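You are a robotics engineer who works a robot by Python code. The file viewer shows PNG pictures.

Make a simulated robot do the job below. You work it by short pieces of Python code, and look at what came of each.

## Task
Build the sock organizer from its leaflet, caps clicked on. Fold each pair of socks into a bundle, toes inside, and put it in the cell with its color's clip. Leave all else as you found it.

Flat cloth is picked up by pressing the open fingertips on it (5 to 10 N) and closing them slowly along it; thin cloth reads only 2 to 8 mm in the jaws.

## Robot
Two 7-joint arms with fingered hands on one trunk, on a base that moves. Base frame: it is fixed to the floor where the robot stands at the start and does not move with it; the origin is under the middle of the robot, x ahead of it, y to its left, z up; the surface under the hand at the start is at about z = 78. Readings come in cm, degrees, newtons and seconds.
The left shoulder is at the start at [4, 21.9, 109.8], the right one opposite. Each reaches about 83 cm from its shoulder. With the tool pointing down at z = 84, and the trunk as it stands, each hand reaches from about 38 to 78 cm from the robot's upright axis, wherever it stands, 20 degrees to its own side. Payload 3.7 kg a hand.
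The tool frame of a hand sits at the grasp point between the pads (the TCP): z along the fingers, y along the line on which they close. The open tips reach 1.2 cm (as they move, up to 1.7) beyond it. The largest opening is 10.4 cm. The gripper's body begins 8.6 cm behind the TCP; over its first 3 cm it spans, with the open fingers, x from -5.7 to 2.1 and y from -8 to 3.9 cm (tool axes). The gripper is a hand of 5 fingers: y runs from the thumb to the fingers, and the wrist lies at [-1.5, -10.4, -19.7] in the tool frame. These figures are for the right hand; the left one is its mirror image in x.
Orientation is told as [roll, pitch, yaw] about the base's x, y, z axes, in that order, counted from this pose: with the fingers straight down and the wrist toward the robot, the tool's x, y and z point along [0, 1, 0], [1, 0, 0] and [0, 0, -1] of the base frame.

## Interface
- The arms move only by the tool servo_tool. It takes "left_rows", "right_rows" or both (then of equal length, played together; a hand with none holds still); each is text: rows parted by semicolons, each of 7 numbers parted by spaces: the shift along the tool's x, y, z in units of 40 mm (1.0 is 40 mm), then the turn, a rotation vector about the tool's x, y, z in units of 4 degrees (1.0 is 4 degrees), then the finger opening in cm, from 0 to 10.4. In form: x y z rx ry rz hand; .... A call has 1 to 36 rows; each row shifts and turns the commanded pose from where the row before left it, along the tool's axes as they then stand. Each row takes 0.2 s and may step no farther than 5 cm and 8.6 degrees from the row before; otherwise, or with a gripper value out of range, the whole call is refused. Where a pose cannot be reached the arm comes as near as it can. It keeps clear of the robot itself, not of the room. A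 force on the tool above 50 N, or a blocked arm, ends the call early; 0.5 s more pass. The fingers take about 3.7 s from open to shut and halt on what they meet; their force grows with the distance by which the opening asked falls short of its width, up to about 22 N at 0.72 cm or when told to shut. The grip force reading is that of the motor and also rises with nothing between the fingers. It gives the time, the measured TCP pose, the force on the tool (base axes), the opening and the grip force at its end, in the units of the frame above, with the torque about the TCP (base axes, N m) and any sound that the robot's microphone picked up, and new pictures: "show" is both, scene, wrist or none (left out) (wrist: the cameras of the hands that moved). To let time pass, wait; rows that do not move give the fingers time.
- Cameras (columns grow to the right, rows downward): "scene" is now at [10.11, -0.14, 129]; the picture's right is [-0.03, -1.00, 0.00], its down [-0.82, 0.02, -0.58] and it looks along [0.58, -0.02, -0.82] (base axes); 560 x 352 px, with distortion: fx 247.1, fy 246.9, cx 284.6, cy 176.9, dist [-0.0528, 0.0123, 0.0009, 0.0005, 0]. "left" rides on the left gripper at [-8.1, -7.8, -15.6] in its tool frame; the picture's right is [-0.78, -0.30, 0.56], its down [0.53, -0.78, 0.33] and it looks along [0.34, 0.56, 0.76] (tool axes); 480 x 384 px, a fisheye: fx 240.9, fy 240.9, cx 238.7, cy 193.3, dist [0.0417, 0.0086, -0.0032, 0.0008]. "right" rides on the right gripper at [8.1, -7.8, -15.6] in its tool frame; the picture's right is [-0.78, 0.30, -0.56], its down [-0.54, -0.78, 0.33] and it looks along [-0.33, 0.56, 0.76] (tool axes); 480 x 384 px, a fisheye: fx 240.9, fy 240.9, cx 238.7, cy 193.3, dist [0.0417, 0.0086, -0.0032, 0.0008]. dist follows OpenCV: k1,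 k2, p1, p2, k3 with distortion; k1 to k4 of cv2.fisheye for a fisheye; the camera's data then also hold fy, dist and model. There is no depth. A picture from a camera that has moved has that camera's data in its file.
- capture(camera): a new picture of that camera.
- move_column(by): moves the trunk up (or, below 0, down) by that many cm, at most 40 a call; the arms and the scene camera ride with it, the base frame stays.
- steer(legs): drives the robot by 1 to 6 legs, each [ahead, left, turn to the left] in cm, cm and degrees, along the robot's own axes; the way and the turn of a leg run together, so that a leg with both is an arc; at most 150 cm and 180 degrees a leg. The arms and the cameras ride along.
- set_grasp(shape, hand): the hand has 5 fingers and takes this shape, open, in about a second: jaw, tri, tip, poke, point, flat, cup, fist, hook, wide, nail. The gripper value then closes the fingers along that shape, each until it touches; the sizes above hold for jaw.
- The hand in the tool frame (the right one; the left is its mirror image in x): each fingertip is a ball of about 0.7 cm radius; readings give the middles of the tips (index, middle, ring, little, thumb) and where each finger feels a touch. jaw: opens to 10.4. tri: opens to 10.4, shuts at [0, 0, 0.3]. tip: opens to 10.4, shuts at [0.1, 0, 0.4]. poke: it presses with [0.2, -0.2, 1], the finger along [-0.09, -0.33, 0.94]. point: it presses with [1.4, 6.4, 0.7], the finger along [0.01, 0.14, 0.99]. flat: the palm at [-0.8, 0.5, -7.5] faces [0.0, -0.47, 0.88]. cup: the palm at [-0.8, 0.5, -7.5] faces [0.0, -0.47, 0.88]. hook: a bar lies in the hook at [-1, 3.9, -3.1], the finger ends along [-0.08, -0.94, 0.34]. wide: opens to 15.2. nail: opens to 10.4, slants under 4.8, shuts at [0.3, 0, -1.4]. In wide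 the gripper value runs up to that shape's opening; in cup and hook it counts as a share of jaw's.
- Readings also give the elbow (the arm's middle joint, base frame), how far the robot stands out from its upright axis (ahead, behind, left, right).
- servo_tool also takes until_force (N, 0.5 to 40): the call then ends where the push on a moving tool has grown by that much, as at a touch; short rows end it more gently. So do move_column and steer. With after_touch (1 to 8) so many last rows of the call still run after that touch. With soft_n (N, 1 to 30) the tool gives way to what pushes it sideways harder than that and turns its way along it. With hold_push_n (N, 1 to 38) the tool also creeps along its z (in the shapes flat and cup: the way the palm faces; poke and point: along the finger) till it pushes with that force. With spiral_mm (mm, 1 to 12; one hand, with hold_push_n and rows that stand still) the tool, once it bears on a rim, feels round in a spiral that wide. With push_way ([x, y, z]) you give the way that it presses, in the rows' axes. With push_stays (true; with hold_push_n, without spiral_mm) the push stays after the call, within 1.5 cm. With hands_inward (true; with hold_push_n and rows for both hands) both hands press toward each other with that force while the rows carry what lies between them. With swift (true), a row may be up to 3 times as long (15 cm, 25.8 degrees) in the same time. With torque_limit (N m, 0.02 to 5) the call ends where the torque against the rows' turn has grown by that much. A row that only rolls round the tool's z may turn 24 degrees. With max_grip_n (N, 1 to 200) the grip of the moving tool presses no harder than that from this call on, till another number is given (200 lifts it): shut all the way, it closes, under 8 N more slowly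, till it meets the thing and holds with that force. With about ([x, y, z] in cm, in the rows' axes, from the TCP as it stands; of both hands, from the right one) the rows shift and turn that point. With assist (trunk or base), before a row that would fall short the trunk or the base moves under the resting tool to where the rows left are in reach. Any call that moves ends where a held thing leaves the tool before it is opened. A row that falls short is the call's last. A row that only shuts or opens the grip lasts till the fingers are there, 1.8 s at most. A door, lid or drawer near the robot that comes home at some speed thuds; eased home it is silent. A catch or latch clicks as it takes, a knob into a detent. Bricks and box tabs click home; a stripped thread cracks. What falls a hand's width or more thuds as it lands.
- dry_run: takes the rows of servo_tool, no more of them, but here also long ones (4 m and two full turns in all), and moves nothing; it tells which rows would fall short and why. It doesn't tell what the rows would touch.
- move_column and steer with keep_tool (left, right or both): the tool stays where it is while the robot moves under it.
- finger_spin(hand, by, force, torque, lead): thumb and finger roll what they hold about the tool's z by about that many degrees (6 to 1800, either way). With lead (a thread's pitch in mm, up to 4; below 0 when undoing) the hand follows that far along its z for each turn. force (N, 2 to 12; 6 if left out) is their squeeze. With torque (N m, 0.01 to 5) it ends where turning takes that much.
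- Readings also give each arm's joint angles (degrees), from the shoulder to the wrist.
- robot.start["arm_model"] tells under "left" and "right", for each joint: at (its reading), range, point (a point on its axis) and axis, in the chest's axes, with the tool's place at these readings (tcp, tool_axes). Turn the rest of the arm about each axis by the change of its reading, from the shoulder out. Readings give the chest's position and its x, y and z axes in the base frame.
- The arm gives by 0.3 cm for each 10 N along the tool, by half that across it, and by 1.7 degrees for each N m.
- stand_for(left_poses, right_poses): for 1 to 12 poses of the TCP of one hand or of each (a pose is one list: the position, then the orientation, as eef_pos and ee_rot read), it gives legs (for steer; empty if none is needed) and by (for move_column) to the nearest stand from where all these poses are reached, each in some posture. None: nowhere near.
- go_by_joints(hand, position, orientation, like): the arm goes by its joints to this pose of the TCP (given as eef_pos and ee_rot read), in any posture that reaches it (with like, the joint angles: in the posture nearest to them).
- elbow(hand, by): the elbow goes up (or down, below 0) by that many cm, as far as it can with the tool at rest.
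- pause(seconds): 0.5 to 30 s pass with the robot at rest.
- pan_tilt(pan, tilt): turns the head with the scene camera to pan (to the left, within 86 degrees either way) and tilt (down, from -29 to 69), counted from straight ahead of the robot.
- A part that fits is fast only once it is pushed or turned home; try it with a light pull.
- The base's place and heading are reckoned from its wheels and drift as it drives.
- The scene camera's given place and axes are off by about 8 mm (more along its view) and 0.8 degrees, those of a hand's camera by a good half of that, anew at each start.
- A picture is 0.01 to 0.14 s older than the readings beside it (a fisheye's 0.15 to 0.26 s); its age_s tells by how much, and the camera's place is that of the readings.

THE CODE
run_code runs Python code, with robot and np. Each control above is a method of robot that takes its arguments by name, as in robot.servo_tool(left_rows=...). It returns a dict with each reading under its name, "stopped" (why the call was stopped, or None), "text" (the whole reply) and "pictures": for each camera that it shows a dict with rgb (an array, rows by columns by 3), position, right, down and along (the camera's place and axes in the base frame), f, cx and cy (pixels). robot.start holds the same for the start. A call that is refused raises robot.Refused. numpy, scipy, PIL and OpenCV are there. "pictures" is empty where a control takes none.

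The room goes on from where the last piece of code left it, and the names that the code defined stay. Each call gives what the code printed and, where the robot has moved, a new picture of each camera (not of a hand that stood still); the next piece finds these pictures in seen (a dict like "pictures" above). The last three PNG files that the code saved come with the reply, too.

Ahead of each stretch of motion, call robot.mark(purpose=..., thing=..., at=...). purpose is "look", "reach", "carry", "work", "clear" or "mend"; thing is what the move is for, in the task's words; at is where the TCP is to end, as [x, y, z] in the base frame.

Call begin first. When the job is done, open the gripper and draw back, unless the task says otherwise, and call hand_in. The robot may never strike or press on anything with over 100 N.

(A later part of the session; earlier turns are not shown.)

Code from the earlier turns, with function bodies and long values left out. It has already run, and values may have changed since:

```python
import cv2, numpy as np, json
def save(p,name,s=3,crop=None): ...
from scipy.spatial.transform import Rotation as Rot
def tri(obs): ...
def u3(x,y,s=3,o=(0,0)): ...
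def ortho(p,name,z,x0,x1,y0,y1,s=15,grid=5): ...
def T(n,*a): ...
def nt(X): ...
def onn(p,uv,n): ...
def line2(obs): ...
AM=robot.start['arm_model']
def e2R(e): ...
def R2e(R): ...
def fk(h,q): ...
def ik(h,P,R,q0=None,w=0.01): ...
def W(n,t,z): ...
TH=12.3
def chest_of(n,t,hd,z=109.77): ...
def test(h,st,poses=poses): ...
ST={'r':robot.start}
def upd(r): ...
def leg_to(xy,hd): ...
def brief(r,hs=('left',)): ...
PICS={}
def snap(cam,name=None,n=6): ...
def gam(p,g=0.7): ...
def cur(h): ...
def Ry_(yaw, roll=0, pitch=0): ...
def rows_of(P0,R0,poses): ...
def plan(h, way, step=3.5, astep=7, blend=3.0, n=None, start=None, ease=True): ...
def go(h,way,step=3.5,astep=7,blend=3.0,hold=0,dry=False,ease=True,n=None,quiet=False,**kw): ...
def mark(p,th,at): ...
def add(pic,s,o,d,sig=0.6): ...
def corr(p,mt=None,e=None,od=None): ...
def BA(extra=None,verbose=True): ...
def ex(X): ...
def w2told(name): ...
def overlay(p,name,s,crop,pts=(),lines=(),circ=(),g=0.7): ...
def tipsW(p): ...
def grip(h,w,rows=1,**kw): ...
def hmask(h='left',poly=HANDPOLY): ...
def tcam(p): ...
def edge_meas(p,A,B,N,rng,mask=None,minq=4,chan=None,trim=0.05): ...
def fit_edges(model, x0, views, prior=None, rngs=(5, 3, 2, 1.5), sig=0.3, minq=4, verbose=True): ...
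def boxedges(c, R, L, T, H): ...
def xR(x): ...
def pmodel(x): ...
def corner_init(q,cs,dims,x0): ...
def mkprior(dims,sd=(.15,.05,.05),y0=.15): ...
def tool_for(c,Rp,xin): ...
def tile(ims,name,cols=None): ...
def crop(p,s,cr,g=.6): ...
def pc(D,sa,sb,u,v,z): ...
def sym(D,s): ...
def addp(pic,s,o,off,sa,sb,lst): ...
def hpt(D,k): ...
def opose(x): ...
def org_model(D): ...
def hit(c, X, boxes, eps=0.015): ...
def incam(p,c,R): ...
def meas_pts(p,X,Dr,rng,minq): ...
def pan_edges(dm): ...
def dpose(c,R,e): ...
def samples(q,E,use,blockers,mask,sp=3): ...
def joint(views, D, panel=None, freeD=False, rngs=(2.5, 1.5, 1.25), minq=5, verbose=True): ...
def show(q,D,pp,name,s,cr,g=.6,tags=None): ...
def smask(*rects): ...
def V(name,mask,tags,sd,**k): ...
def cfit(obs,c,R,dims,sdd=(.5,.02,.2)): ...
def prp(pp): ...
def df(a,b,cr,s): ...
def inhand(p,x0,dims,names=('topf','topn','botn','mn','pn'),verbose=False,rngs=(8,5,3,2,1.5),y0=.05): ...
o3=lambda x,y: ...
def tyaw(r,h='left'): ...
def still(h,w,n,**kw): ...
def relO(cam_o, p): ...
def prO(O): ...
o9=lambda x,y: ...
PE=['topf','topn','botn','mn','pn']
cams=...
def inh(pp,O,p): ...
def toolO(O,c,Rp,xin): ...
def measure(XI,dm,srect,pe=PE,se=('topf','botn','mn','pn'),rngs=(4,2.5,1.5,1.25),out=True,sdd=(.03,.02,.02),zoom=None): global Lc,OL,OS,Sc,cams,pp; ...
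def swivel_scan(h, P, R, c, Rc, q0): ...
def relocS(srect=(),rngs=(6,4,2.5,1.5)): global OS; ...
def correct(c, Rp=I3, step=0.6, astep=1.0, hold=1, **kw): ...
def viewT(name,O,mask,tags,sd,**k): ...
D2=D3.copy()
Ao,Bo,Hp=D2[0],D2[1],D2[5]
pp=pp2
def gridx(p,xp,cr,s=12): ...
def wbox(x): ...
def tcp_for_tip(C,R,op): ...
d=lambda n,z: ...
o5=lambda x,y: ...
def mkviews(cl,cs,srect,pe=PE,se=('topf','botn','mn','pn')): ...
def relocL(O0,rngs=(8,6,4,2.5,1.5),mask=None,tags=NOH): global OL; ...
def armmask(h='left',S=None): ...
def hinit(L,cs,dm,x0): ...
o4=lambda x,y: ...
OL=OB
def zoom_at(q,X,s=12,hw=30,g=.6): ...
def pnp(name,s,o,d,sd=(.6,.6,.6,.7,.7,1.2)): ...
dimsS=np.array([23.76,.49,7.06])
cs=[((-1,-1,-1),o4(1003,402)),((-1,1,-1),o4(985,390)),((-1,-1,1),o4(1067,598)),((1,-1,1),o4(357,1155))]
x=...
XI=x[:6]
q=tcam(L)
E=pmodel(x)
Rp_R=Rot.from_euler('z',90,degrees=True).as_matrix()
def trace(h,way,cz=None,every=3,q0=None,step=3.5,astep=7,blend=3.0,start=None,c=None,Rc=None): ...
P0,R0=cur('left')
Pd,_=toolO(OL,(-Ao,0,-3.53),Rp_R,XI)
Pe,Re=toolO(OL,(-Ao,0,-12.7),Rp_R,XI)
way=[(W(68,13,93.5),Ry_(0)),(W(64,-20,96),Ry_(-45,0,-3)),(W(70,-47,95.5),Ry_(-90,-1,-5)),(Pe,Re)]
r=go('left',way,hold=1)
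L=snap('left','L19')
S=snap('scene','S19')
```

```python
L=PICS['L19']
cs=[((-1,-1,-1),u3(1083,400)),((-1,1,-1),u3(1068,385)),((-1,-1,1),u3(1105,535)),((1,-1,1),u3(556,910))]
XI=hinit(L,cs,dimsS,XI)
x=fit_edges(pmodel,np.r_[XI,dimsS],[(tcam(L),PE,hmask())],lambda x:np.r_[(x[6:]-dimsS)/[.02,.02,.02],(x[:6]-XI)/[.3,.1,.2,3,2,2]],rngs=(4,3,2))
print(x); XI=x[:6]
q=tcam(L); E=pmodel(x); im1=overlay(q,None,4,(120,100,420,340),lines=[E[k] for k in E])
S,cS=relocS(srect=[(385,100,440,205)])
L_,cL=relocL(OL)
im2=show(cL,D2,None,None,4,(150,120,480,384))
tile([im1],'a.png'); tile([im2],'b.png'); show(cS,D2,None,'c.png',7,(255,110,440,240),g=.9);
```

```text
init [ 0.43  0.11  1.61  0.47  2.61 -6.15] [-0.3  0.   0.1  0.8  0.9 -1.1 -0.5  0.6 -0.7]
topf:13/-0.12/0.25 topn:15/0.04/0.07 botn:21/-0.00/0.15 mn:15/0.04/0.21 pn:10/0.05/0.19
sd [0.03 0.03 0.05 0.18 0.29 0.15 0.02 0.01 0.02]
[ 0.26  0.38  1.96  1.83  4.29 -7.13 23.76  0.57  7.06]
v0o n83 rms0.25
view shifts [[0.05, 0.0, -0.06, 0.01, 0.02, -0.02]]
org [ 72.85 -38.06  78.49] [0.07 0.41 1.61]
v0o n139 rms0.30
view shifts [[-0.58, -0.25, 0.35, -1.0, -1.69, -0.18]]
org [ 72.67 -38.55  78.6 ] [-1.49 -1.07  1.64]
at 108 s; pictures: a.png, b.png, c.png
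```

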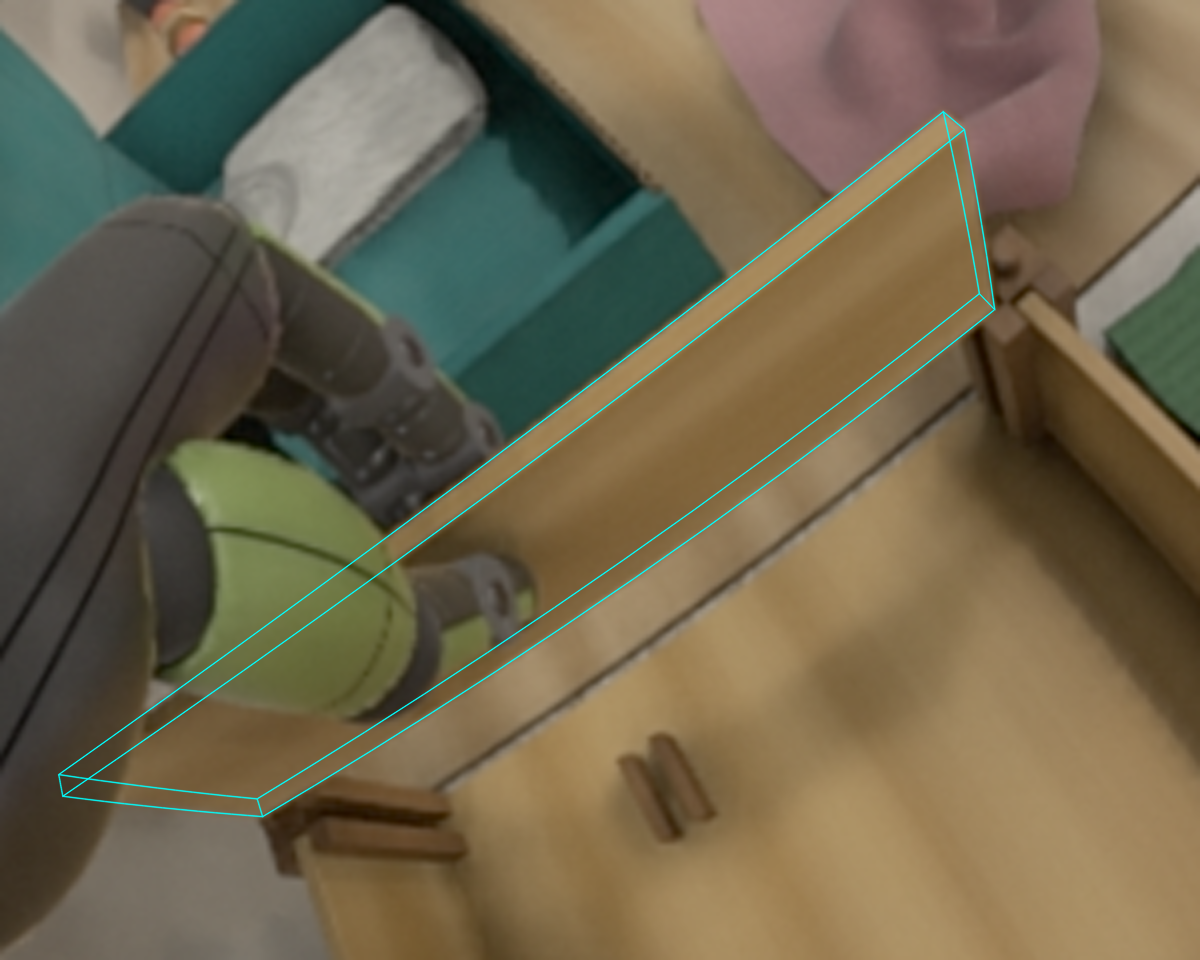

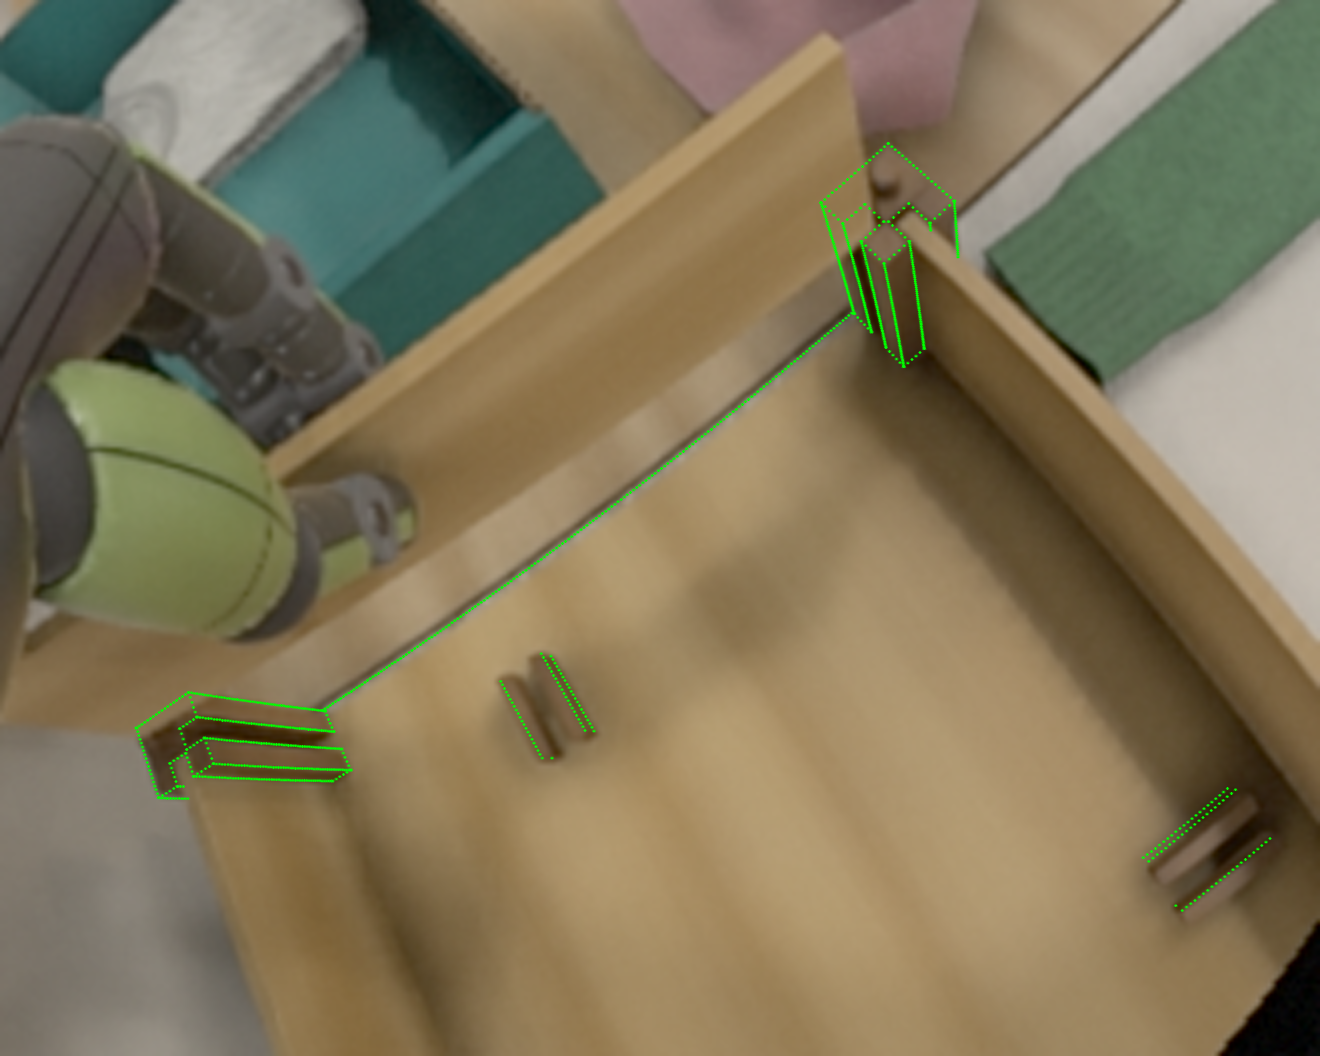

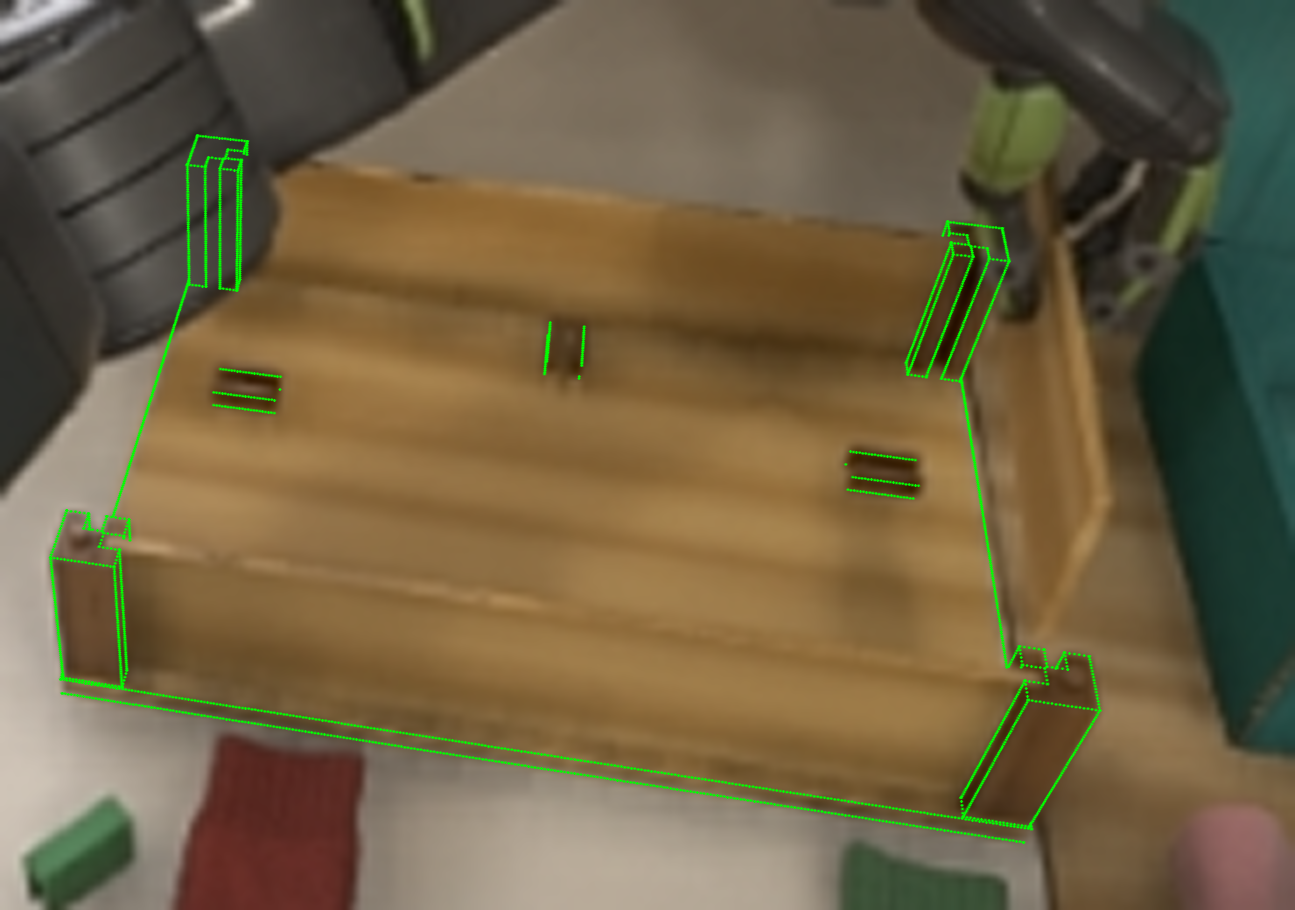

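```python
XI=measure(XI,dimsS,[(388,100,402,157),(408,120,432,158)],se=('topf','botn','mf'),out=False,sdd=(.1,.02,.02))
def views(crS=(360,115,440,235),sS=9,crL=(150,110,420,340),sL=5):
    show(cams[1],D2,pp,'b.png',sS,crS,g=.9); show(cams[0],D2,pp,'a.png',sL,crL,g=.7)
views()
def prel(Rp): print('rel rot (org axes)',Rot.from_matrix(pp[1]@Rp.T).as_rotvec(degrees=True))
prel(Rp_R)
```

```text
v0o n129 rms0.31 | v0p n75 rms0.23 | v1o n106 rms0.28 | v1p n13 rms0.29
view shifts [[-0.02, -0.07, 0.05, -0.55, -0.01, -0.23], [-0.01, -0.03, -0.09, -0.08, -0.26, 0.06]]
panel sd [0.05 0.03 0.05 0.17 0.23 0.11 0.08 0.01 0.02] dims [23.64  0.54  7.06]
panel c [-16.94   0.54 -11.97] rot [-2.06 -2.05 92.68] dims [23.64  0.54  7.06]
org [ 72.6  -38.57  78.55] [-1.5  -1.62  1.88]
org [ 72.82 -38.07  78.59] [-0.19  0.33  1.55]
in hand [ 0.28  0.29  1.75  1.3   3.61 -6.84]
bottom end 1 [-17.66  12.34  -8.45]
bottom end -1 [-16.55 -11.27  -8.43]
rel rot (org axes) [-0.01 -2.6   2.69]
at 108 s; pictures: b.png, a.png
```

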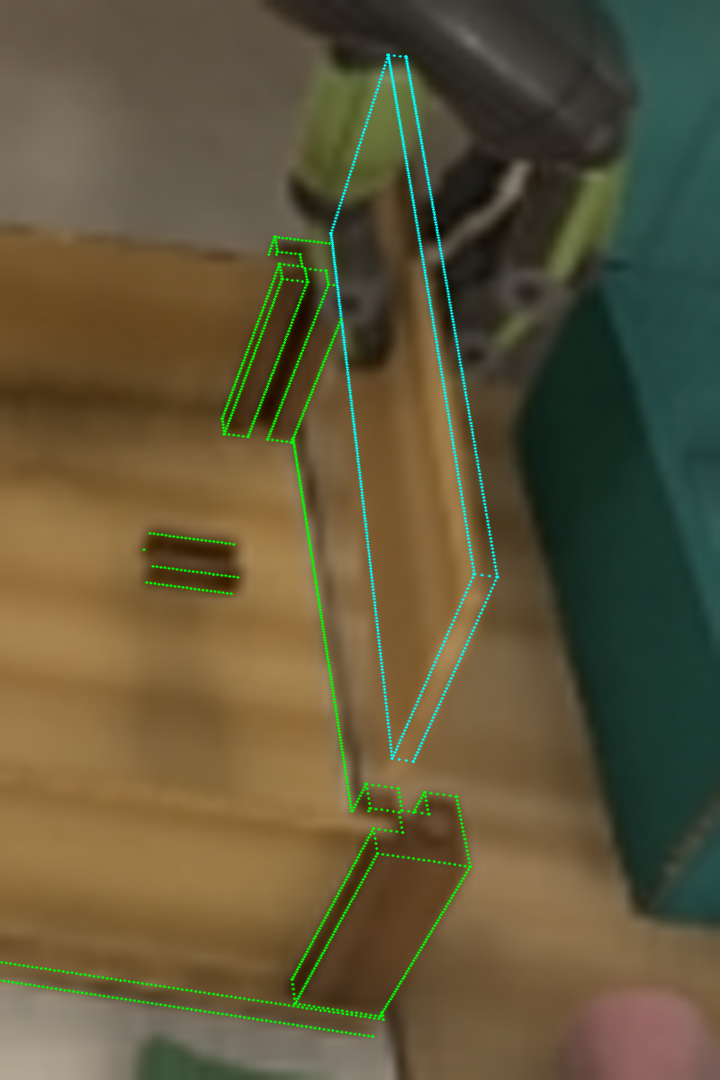

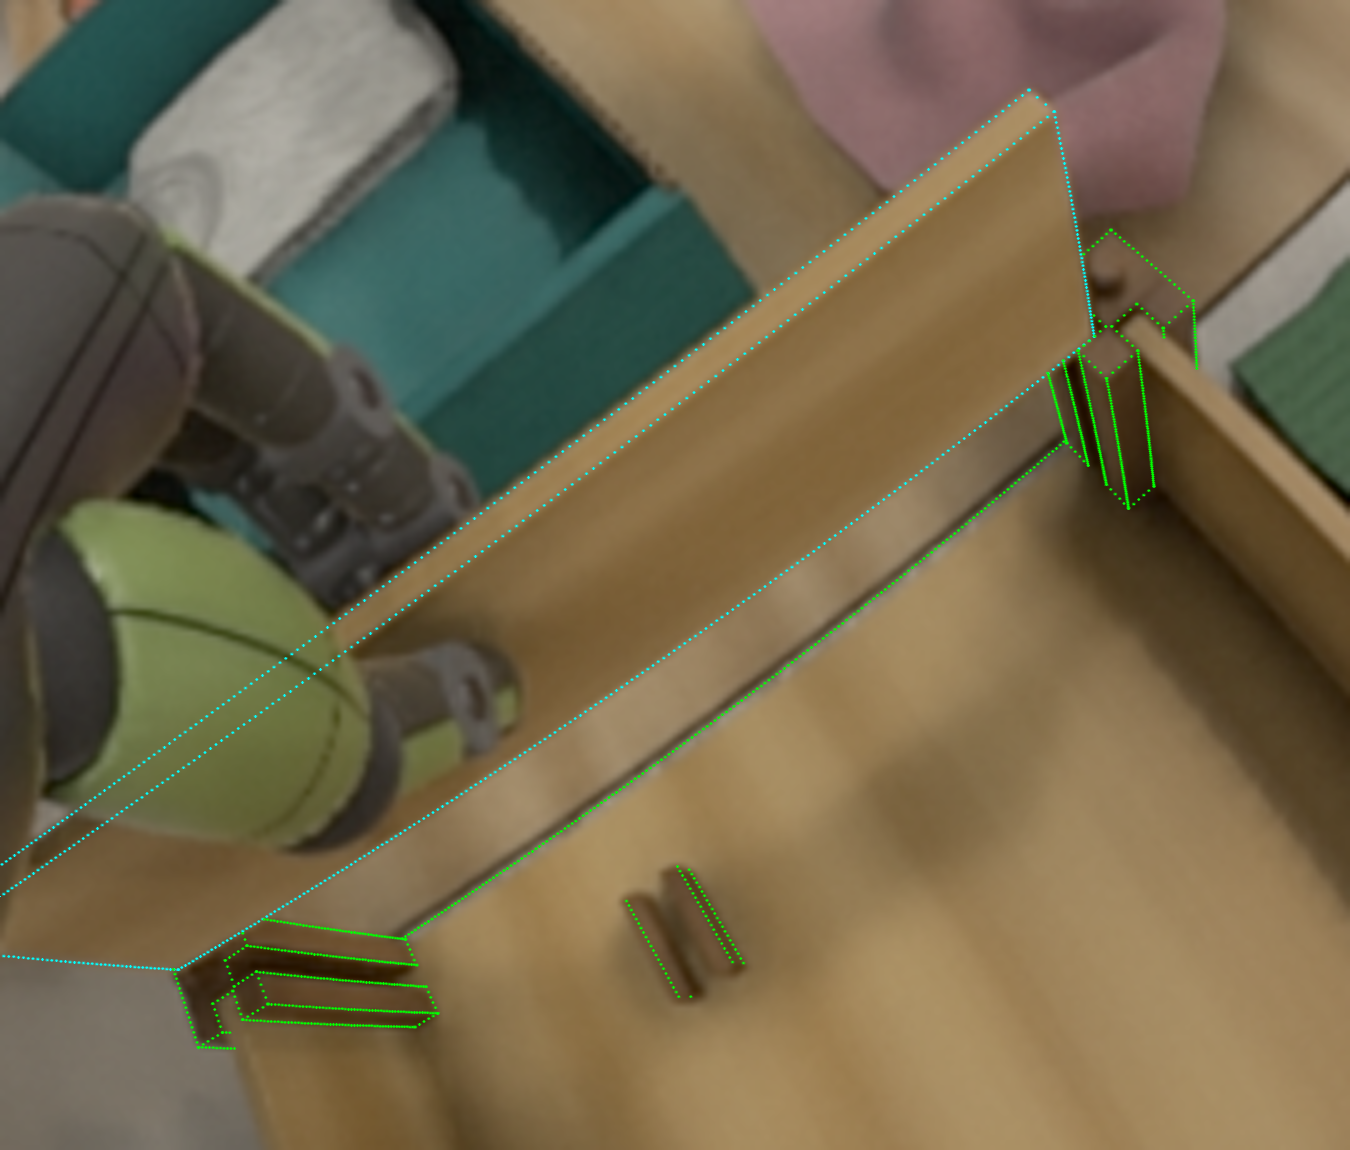

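```python
dimsS=np.array([23.68,.5,7.06])
r=correct((-Ao,0,-11.2),Rp_R)
XI=measure(XI,dimsS,[(388,100,402,160),(408,120,432,160)],se=('topf','botn','mf'),out=False,sdd=(.08,.02,.02))
views(); prel(Rp_R)
```

```text
t 109.8 stopped None base [16.84, -33.47, -17.6] chest z 112.94
left pos [82.75, -38.38, 91.93] nt [ 72.67 -55.13  91.93] rot [-1.8, -2.9, -83.0] F [-0.1, -0.3, -0.6] M [0.06, -0.03, 0.02] w 0.18 gf 10.1 q [74.5, 24.4, -54.3, 50.0, 90.3, -75.6, -47.7] elb [58.62, -11.3, 106.21]
  | left_touch: [[-0.69, 0.54, 0.33], [1.06, 0.22, 0.43], [2.65, 0.0, -0.01], -, [0.15, -0.15, 0.33]]
  | left joints allow a turn about the tool's z of: [20.0, -150.0]
v0o n114 rms0.35 | v0p n74 rms0.18 | v1o n98 rms0.29 | v1p n20 rms0.57
view shifts [[-0.21, 0.09, 0.03, 0.72, -0.31, 0.34], [-0.02, 0.02, 0.02, -0.09, -0.16, 0.12]]
panel sd [0.04 0.03 0.05 0.17 0.22 0.11 0.07 0.01 0.02] dims [23.63  0.55  7.06]
panel c [-17.11  -0.17 -11.05] rot [-0.07  1.52 89.21] dims [23.63  0.55  7.06]
org [ 72.69 -38.78  78.52] [-1.8  -0.91  1.52]
org [ 72.84 -38.1   78.57] [-0.35  0.24  1.43]
in hand [ 0.21  0.3   1.84  2.01  3.95 -7.6 ]
bottom end 1 [-16.89  11.71  -7.73]
bottom end -1 [-17.21 -11.92  -7.31]
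rel rot (org axes) [-1.01  0.93 -0.78]
at 110 s; pictures: scene, left, b.png, a.png
```

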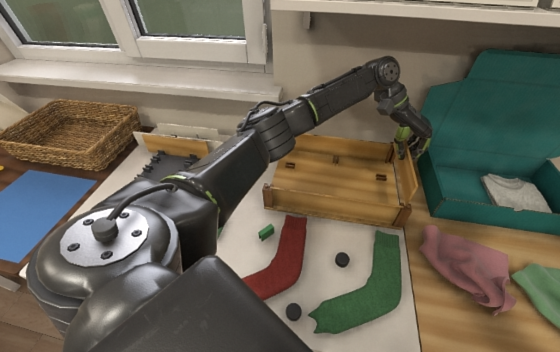

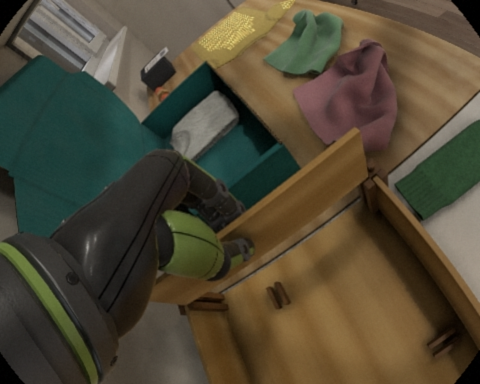

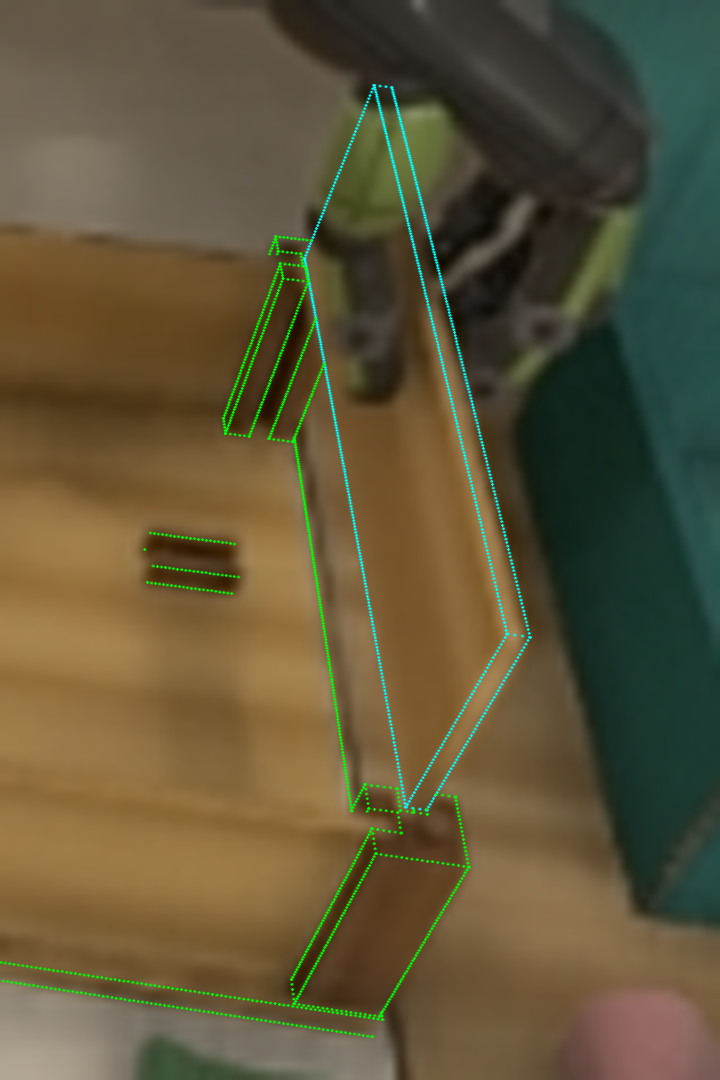

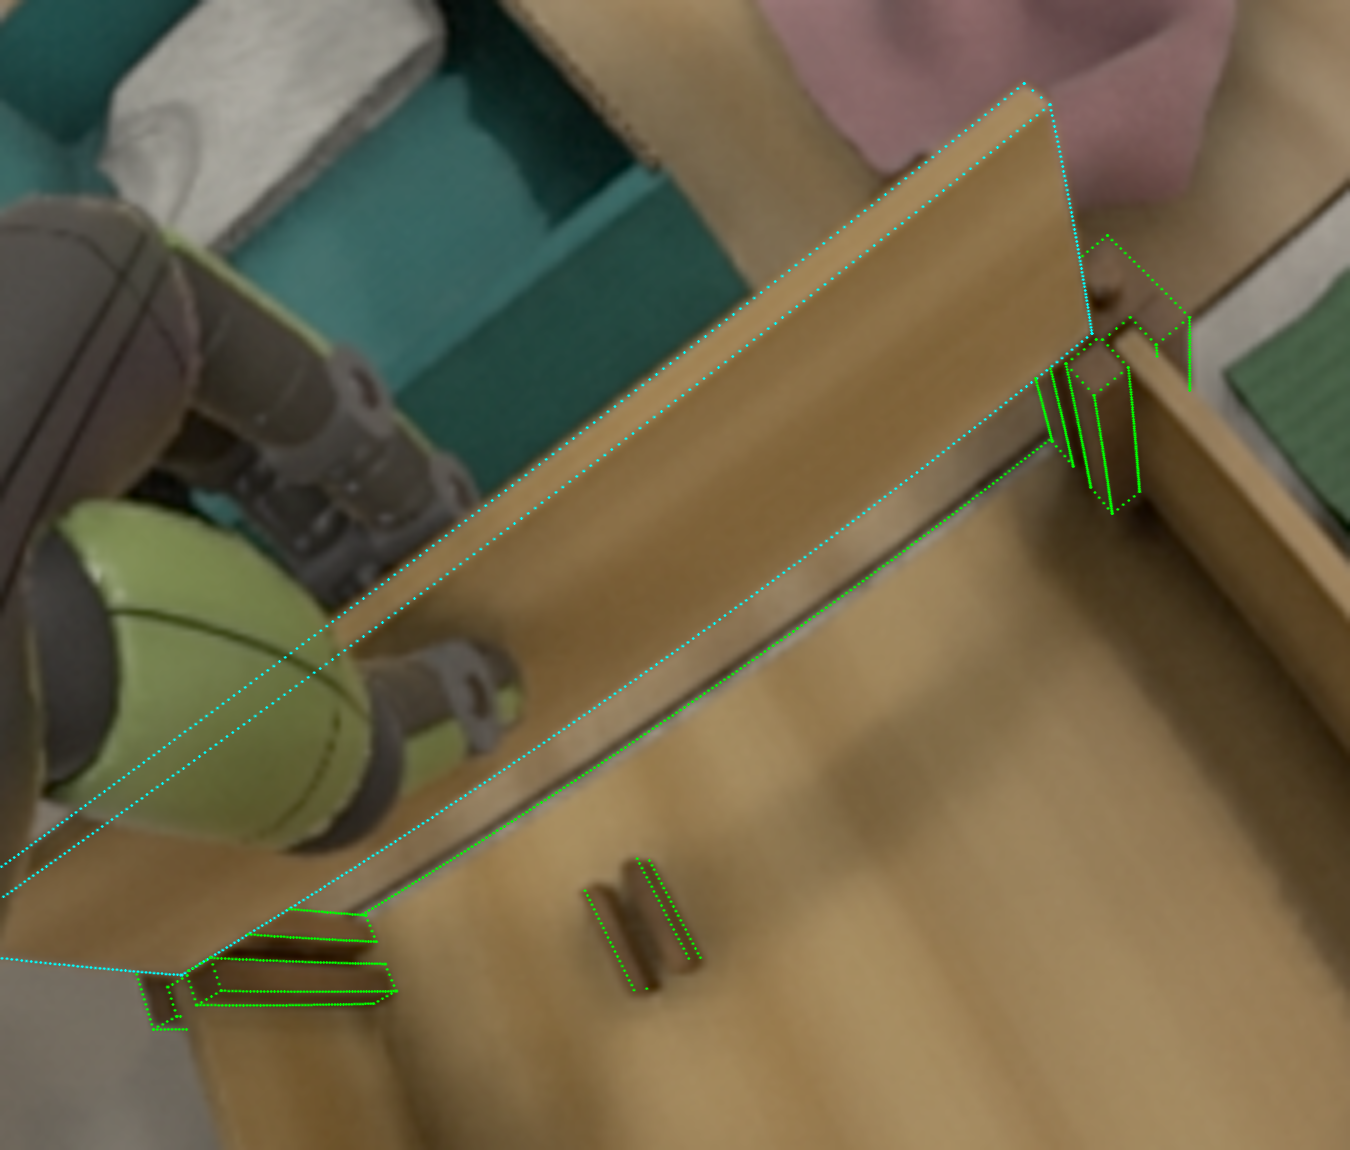

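```python
r=correct((-Ao,0,-10.98),Rp_R)
XI=measure(XI,dimsS,[(388,100,402,160),(408,120,432,160)],se=('topf','botn','mf'),out=False,sdd=(.08,.02,.02))
prel(Rp_R)
def zooms(Xs,name='c.png'):
    tile([zoom_at(cams[0],X,12,26) for X in Xs]+[zoom_at(cams[1],X,12,26,.8) for X in Xs],name,cols=len(Xs))
zooms([(-Ao,Bo,-Hp),(-Ao,-Bo,-Hp)])
```

```text
t 110.8 stopped None base [16.84, -33.47, -17.6] chest z 112.94
left pos [82.98, -38.4, 91.88] nt [ 72.89 -55.2   91.88] rot [-2.6, -3.6, -83.5] F [-0.2, -0.2, -0.5] M [0.04, -0.03, 0.03] w 0.18 gf 10.1 q [74.8, 23.6, -53.7, 47.4, 91.2, -76.2, -49.7] elb [58.71, -11.8, 106.4]
  | left_touch: [[-0.68, 0.41, 0.35], [1.01, 0.14, 0.32], [2.6, -0.07, -0.01], -, [0.14, -0.19, 0.33]]
  | left joints allow a turn about the tool's z of: [10.0, -150.0]
v0o n125 rms0.37 | v0p n75 rms0.21 | v1o n95 rms0.28 | v1p n23 rms0.47
view shifts [[0.01, 0.09, -0.17, -0.15, 0.07, -0.03], [-0.03, 0.01, 0.05, 0.05, -0.09, 0.07]]
panel sd [0.04 0.03 0.05 0.17 0.21 0.1  0.07 0.01 0.02] dims [23.62  0.55  7.06]
panel c [-17.18  -0.05 -10.9 ] rot [ 0.44  0.17 89.75] dims [23.62  0.55  7.06]
org [ 72.78 -38.76  78.69] [-1.74 -1.06  1.56]
org [ 72.85 -38.12  78.52] [-0.44  0.29  1.36]
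in hand [ 0.21  0.29  1.79  2.13  3.81 -7.6 ]
bottom end 1 [-17.11  11.75  -7.33]
bottom end -1 [-17.21 -11.87  -7.4 ]
rel rot (org axes) [ 0.17  0.39 -0.24]
at 111 s; pictures: scene, c.png
```

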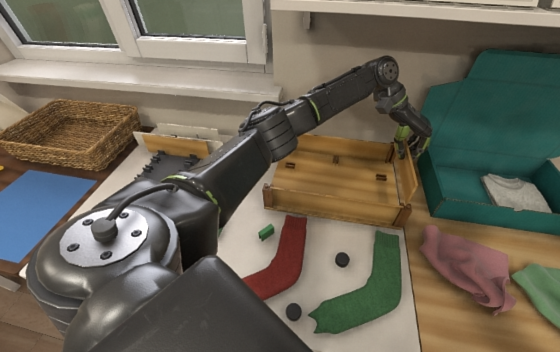

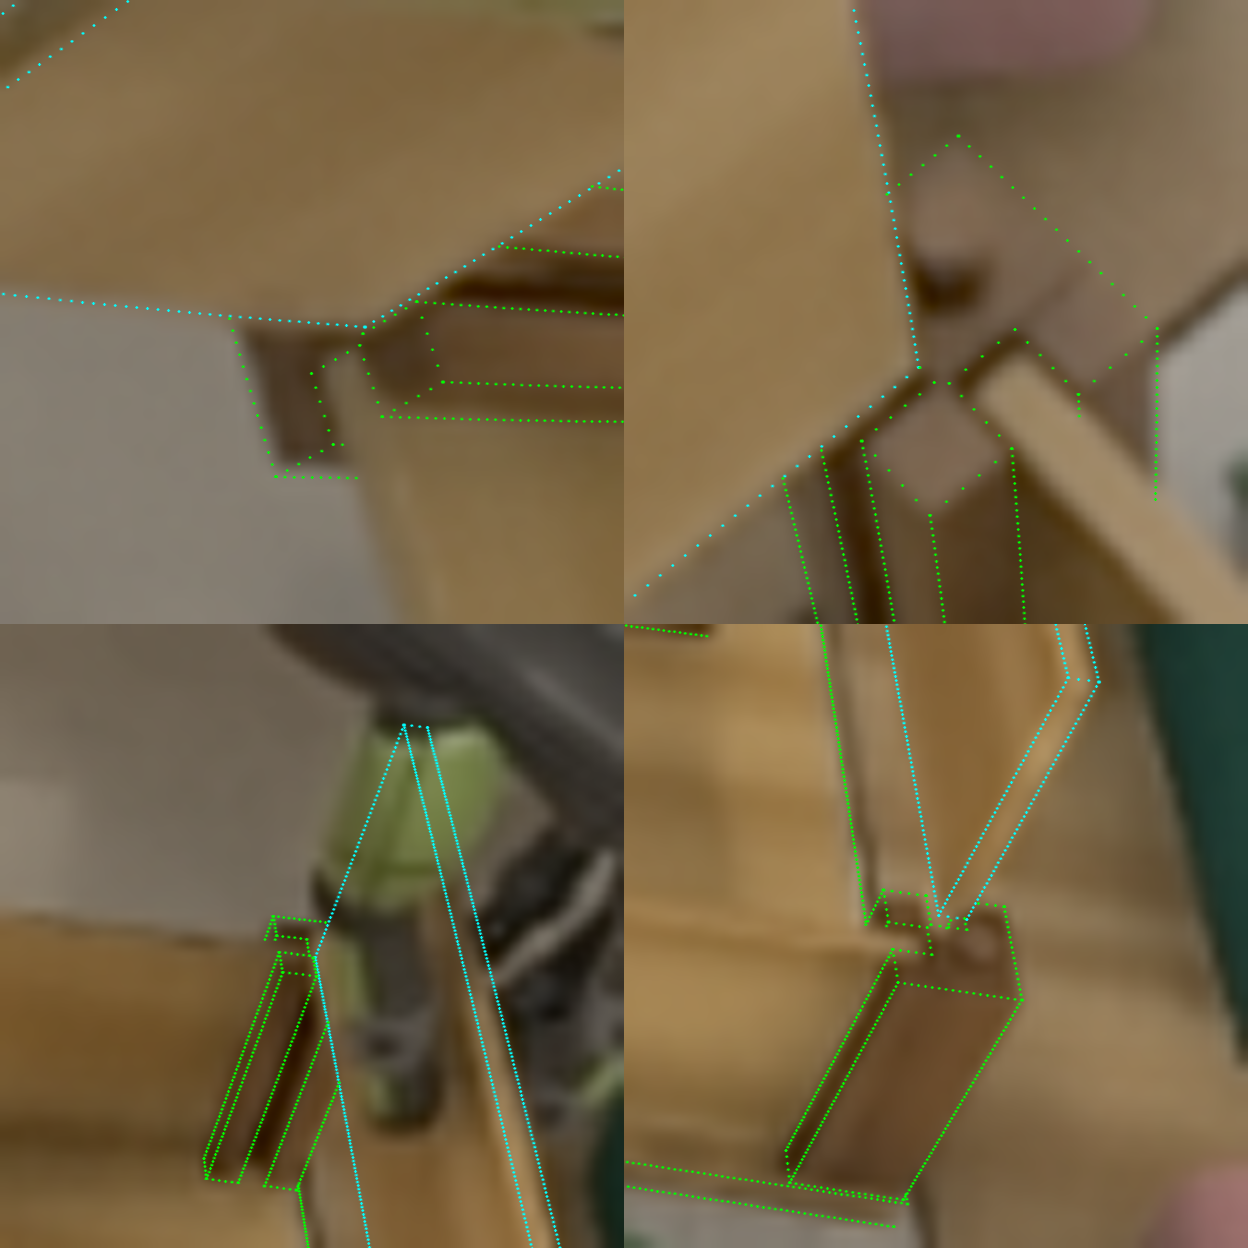

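```python
mark('carry','short wall',cur('left')[0]-[0,0,7.4])
r=upd(robot.move_column(by=-1.5,until_force=2.5)); brief(r)
XI=measure(XI,dimsS,[(388,100,402,165),(408,120,432,165)],se=('topf','botn','mf'),out=False,sdd=(.08,.02,.02))
prel(Rp_R); zooms([(-Ao,Bo,-Hp),(-Ao,-Bo,-Hp)])
```

```text
t 112.4 stopped None base [16.84, -33.47, -17.6] chest z 111.3
left pos [82.88, -38.39, 90.38] nt [ 72.8  -55.16  90.38] rot [-2.5, -3.6, -83.5] F [-0.3, -0.2, -0.2] M [0.05, -0.05, 0.03] w 0.0 gf 9.9 q [75.4, 24.1, -55.4, 47.9, 92.6, -75.5, -49.5] elb [58.71, -11.59, 105.0]
  | left_touch: [[-0.58, 0.43, 0.46], [1.07, 0.19, 0.4], [2.55, 0.05, 0.03], -, [0.03, -0.22, 0.25]]
v0o n100 rms0.34 | v0p n58 rms0.32 | v1o n81 rms0.22 | v1p n15 rms0.41
view shifts [[0.01, -0.02, -0.08, 0.45, 0.07, 0.28], [0.03, -0.02, -0.04, 0.05, 0.11, -0.07]]
panel sd [0.04 0.03 0.05 0.21 0.28 0.16 0.07 0.01 0.02] dims [23.66  0.56  7.06]
panel c [-17.05   0.19  -9.32] rot [-3.33  6.81 90.07] dims [23.66  0.56  7.06]
org [ 72.76 -38.74  78.78] [-1.66 -0.62  1.27]
org [ 72.84 -38.1   78.56] [-0.33  0.34  1.42]
in hand [ 0.52  0.19  1.79  4.44  9.74 -6.85]
bottom end 1 [-16.98  12.34  -7.14]
bottom end -1 [-16.85 -11.16  -4.48]
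rel rot (org axes) [-6.45  2.22  0.18]
at 112 s; pictures: scene, right, left, c.png
```

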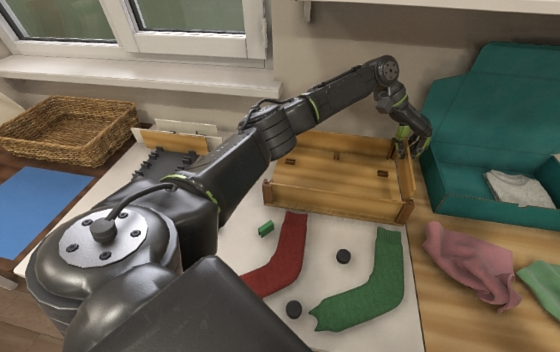

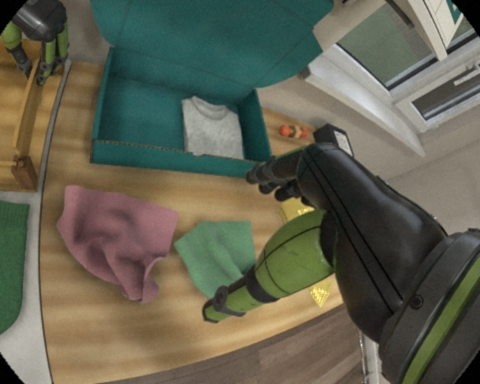

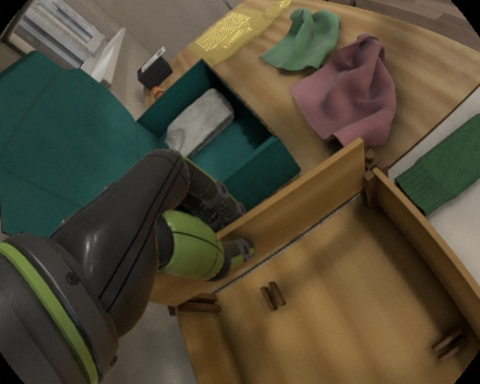

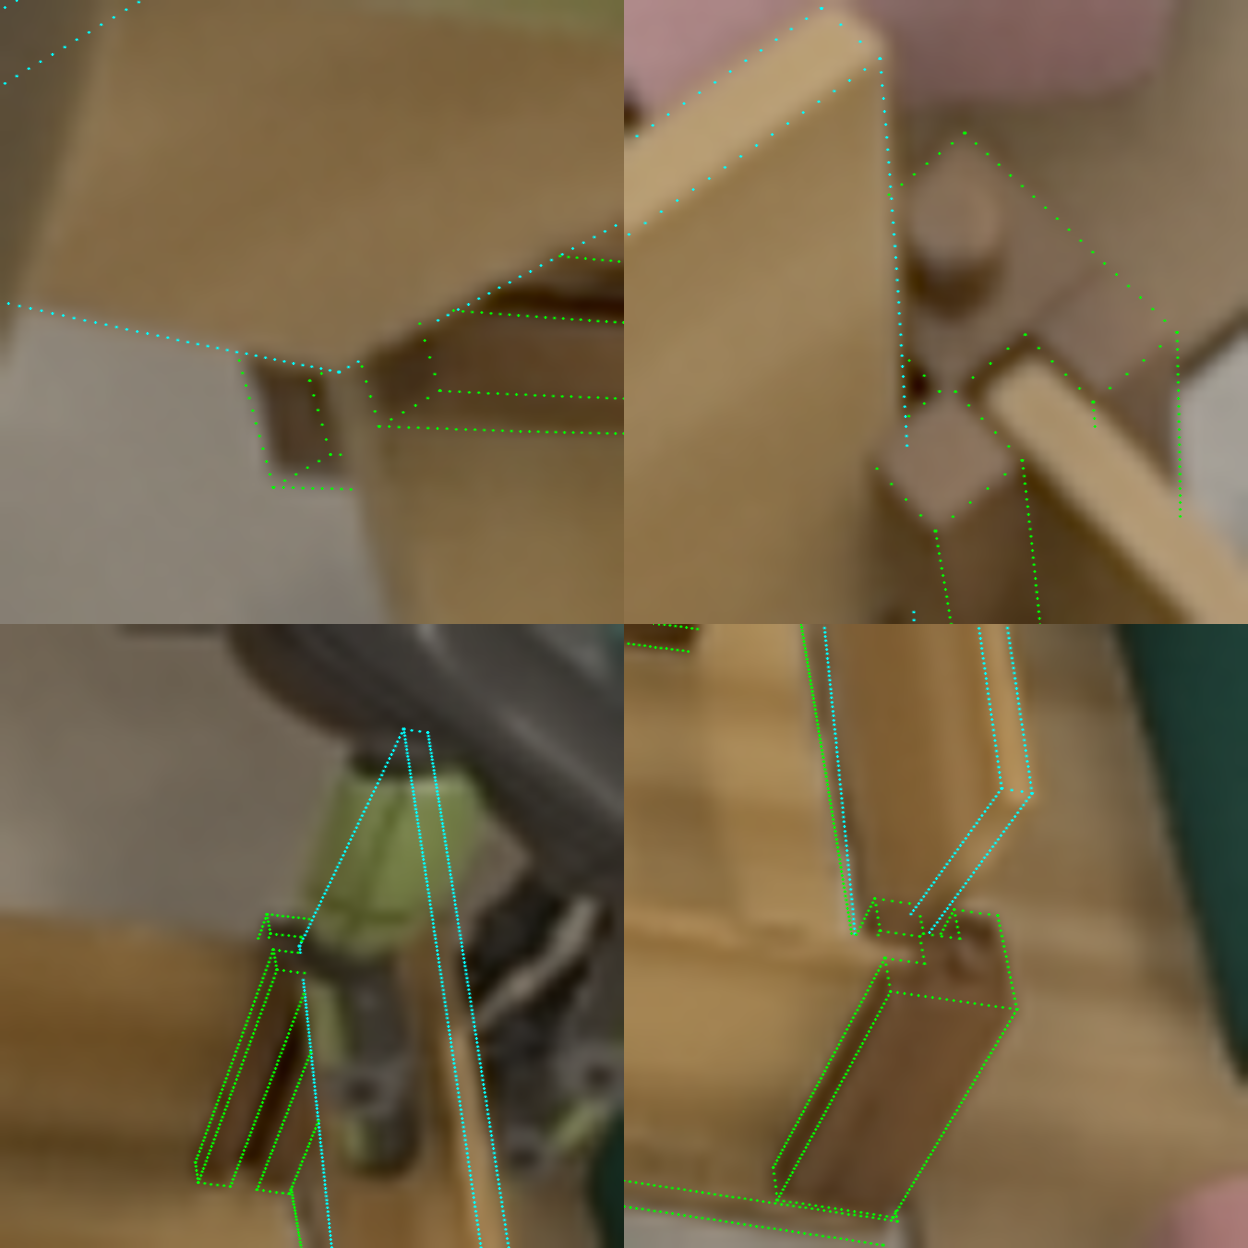

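```python
for i in range(2):
    XI=measure(XI,dimsS,[(388,100,402,165),(408,120,432,165)],se=('topf','botn','mf'),out=False,sdd=(.08,.02,.02))
prel(Rp_R); views()
save(gam(Lc,.6),'c.png',16,(150,280,230,335))
```

```text
v0o n89 rms0.37 | v0p n57 rms0.23 | v1o n82 rms0.23 | v1p n18 rms0.32
view shifts [[0.03, 0.03, -0.13, -0.08, 0.3, 0.07], [0.02, -0.01, -0.0, 0.04, 0.05, -0.04]]
panel sd [0.04 0.03 0.05 0.22 0.26 0.16 0.08 0.01 0.02] dims [23.59  0.56  7.07]
panel c [-17.05   0.07  -9.07] rot [-2.91  7.44 89.42] dims [23.59  0.56  7.07]
org [ 72.78 -38.71  78.9 ] [-1.36 -0.7   1.2 ]
org [ 72.83 -38.08  78.56] [-0.29  0.38  1.47]
in hand [ 0.42  0.21  2.01  5.4   9.92 -7.43]
bottom end 1 [-16.81  12.2   -6.92]
bottom end -1 [-16.93 -11.24  -4.2 ]
v0o n89 rms0.36 | v0p n56 rms0.23 | v1o n83 rms0.24 | v1p n17 rms0.28
view shifts [[0.02, 0.03, -0.06, 0.04, 0.13, 0.06], [0.01, -0.02, -0.02, 0.03, 0.02, -0.02]]
panel sd [0.04 0.03 0.05 0.22 0.26 0.16 0.08 0.01 0.02] dims [23.6   0.56  7.07]
panel c [-17.04   0.07  -9.05] rot [-2.98  7.28 89.43] dims [23.6   0.56  7.07]
org [ 72.81 -38.69  78.97] [-1.23 -0.66  1.13]
org [ 72.81 -38.07  78.59] [-0.27  0.41  1.49]
in hand [ 0.43  0.21  2.    5.38  9.82 -7.35]
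bottom end 1 [-16.81  12.2   -6.89]
bottom end -1 [-16.93 -11.25  -4.2 ]
rel rot (org axes) [-6.54  2.74 -0.45]
at 112 s; pictures: b.png, a.png, c.png
```

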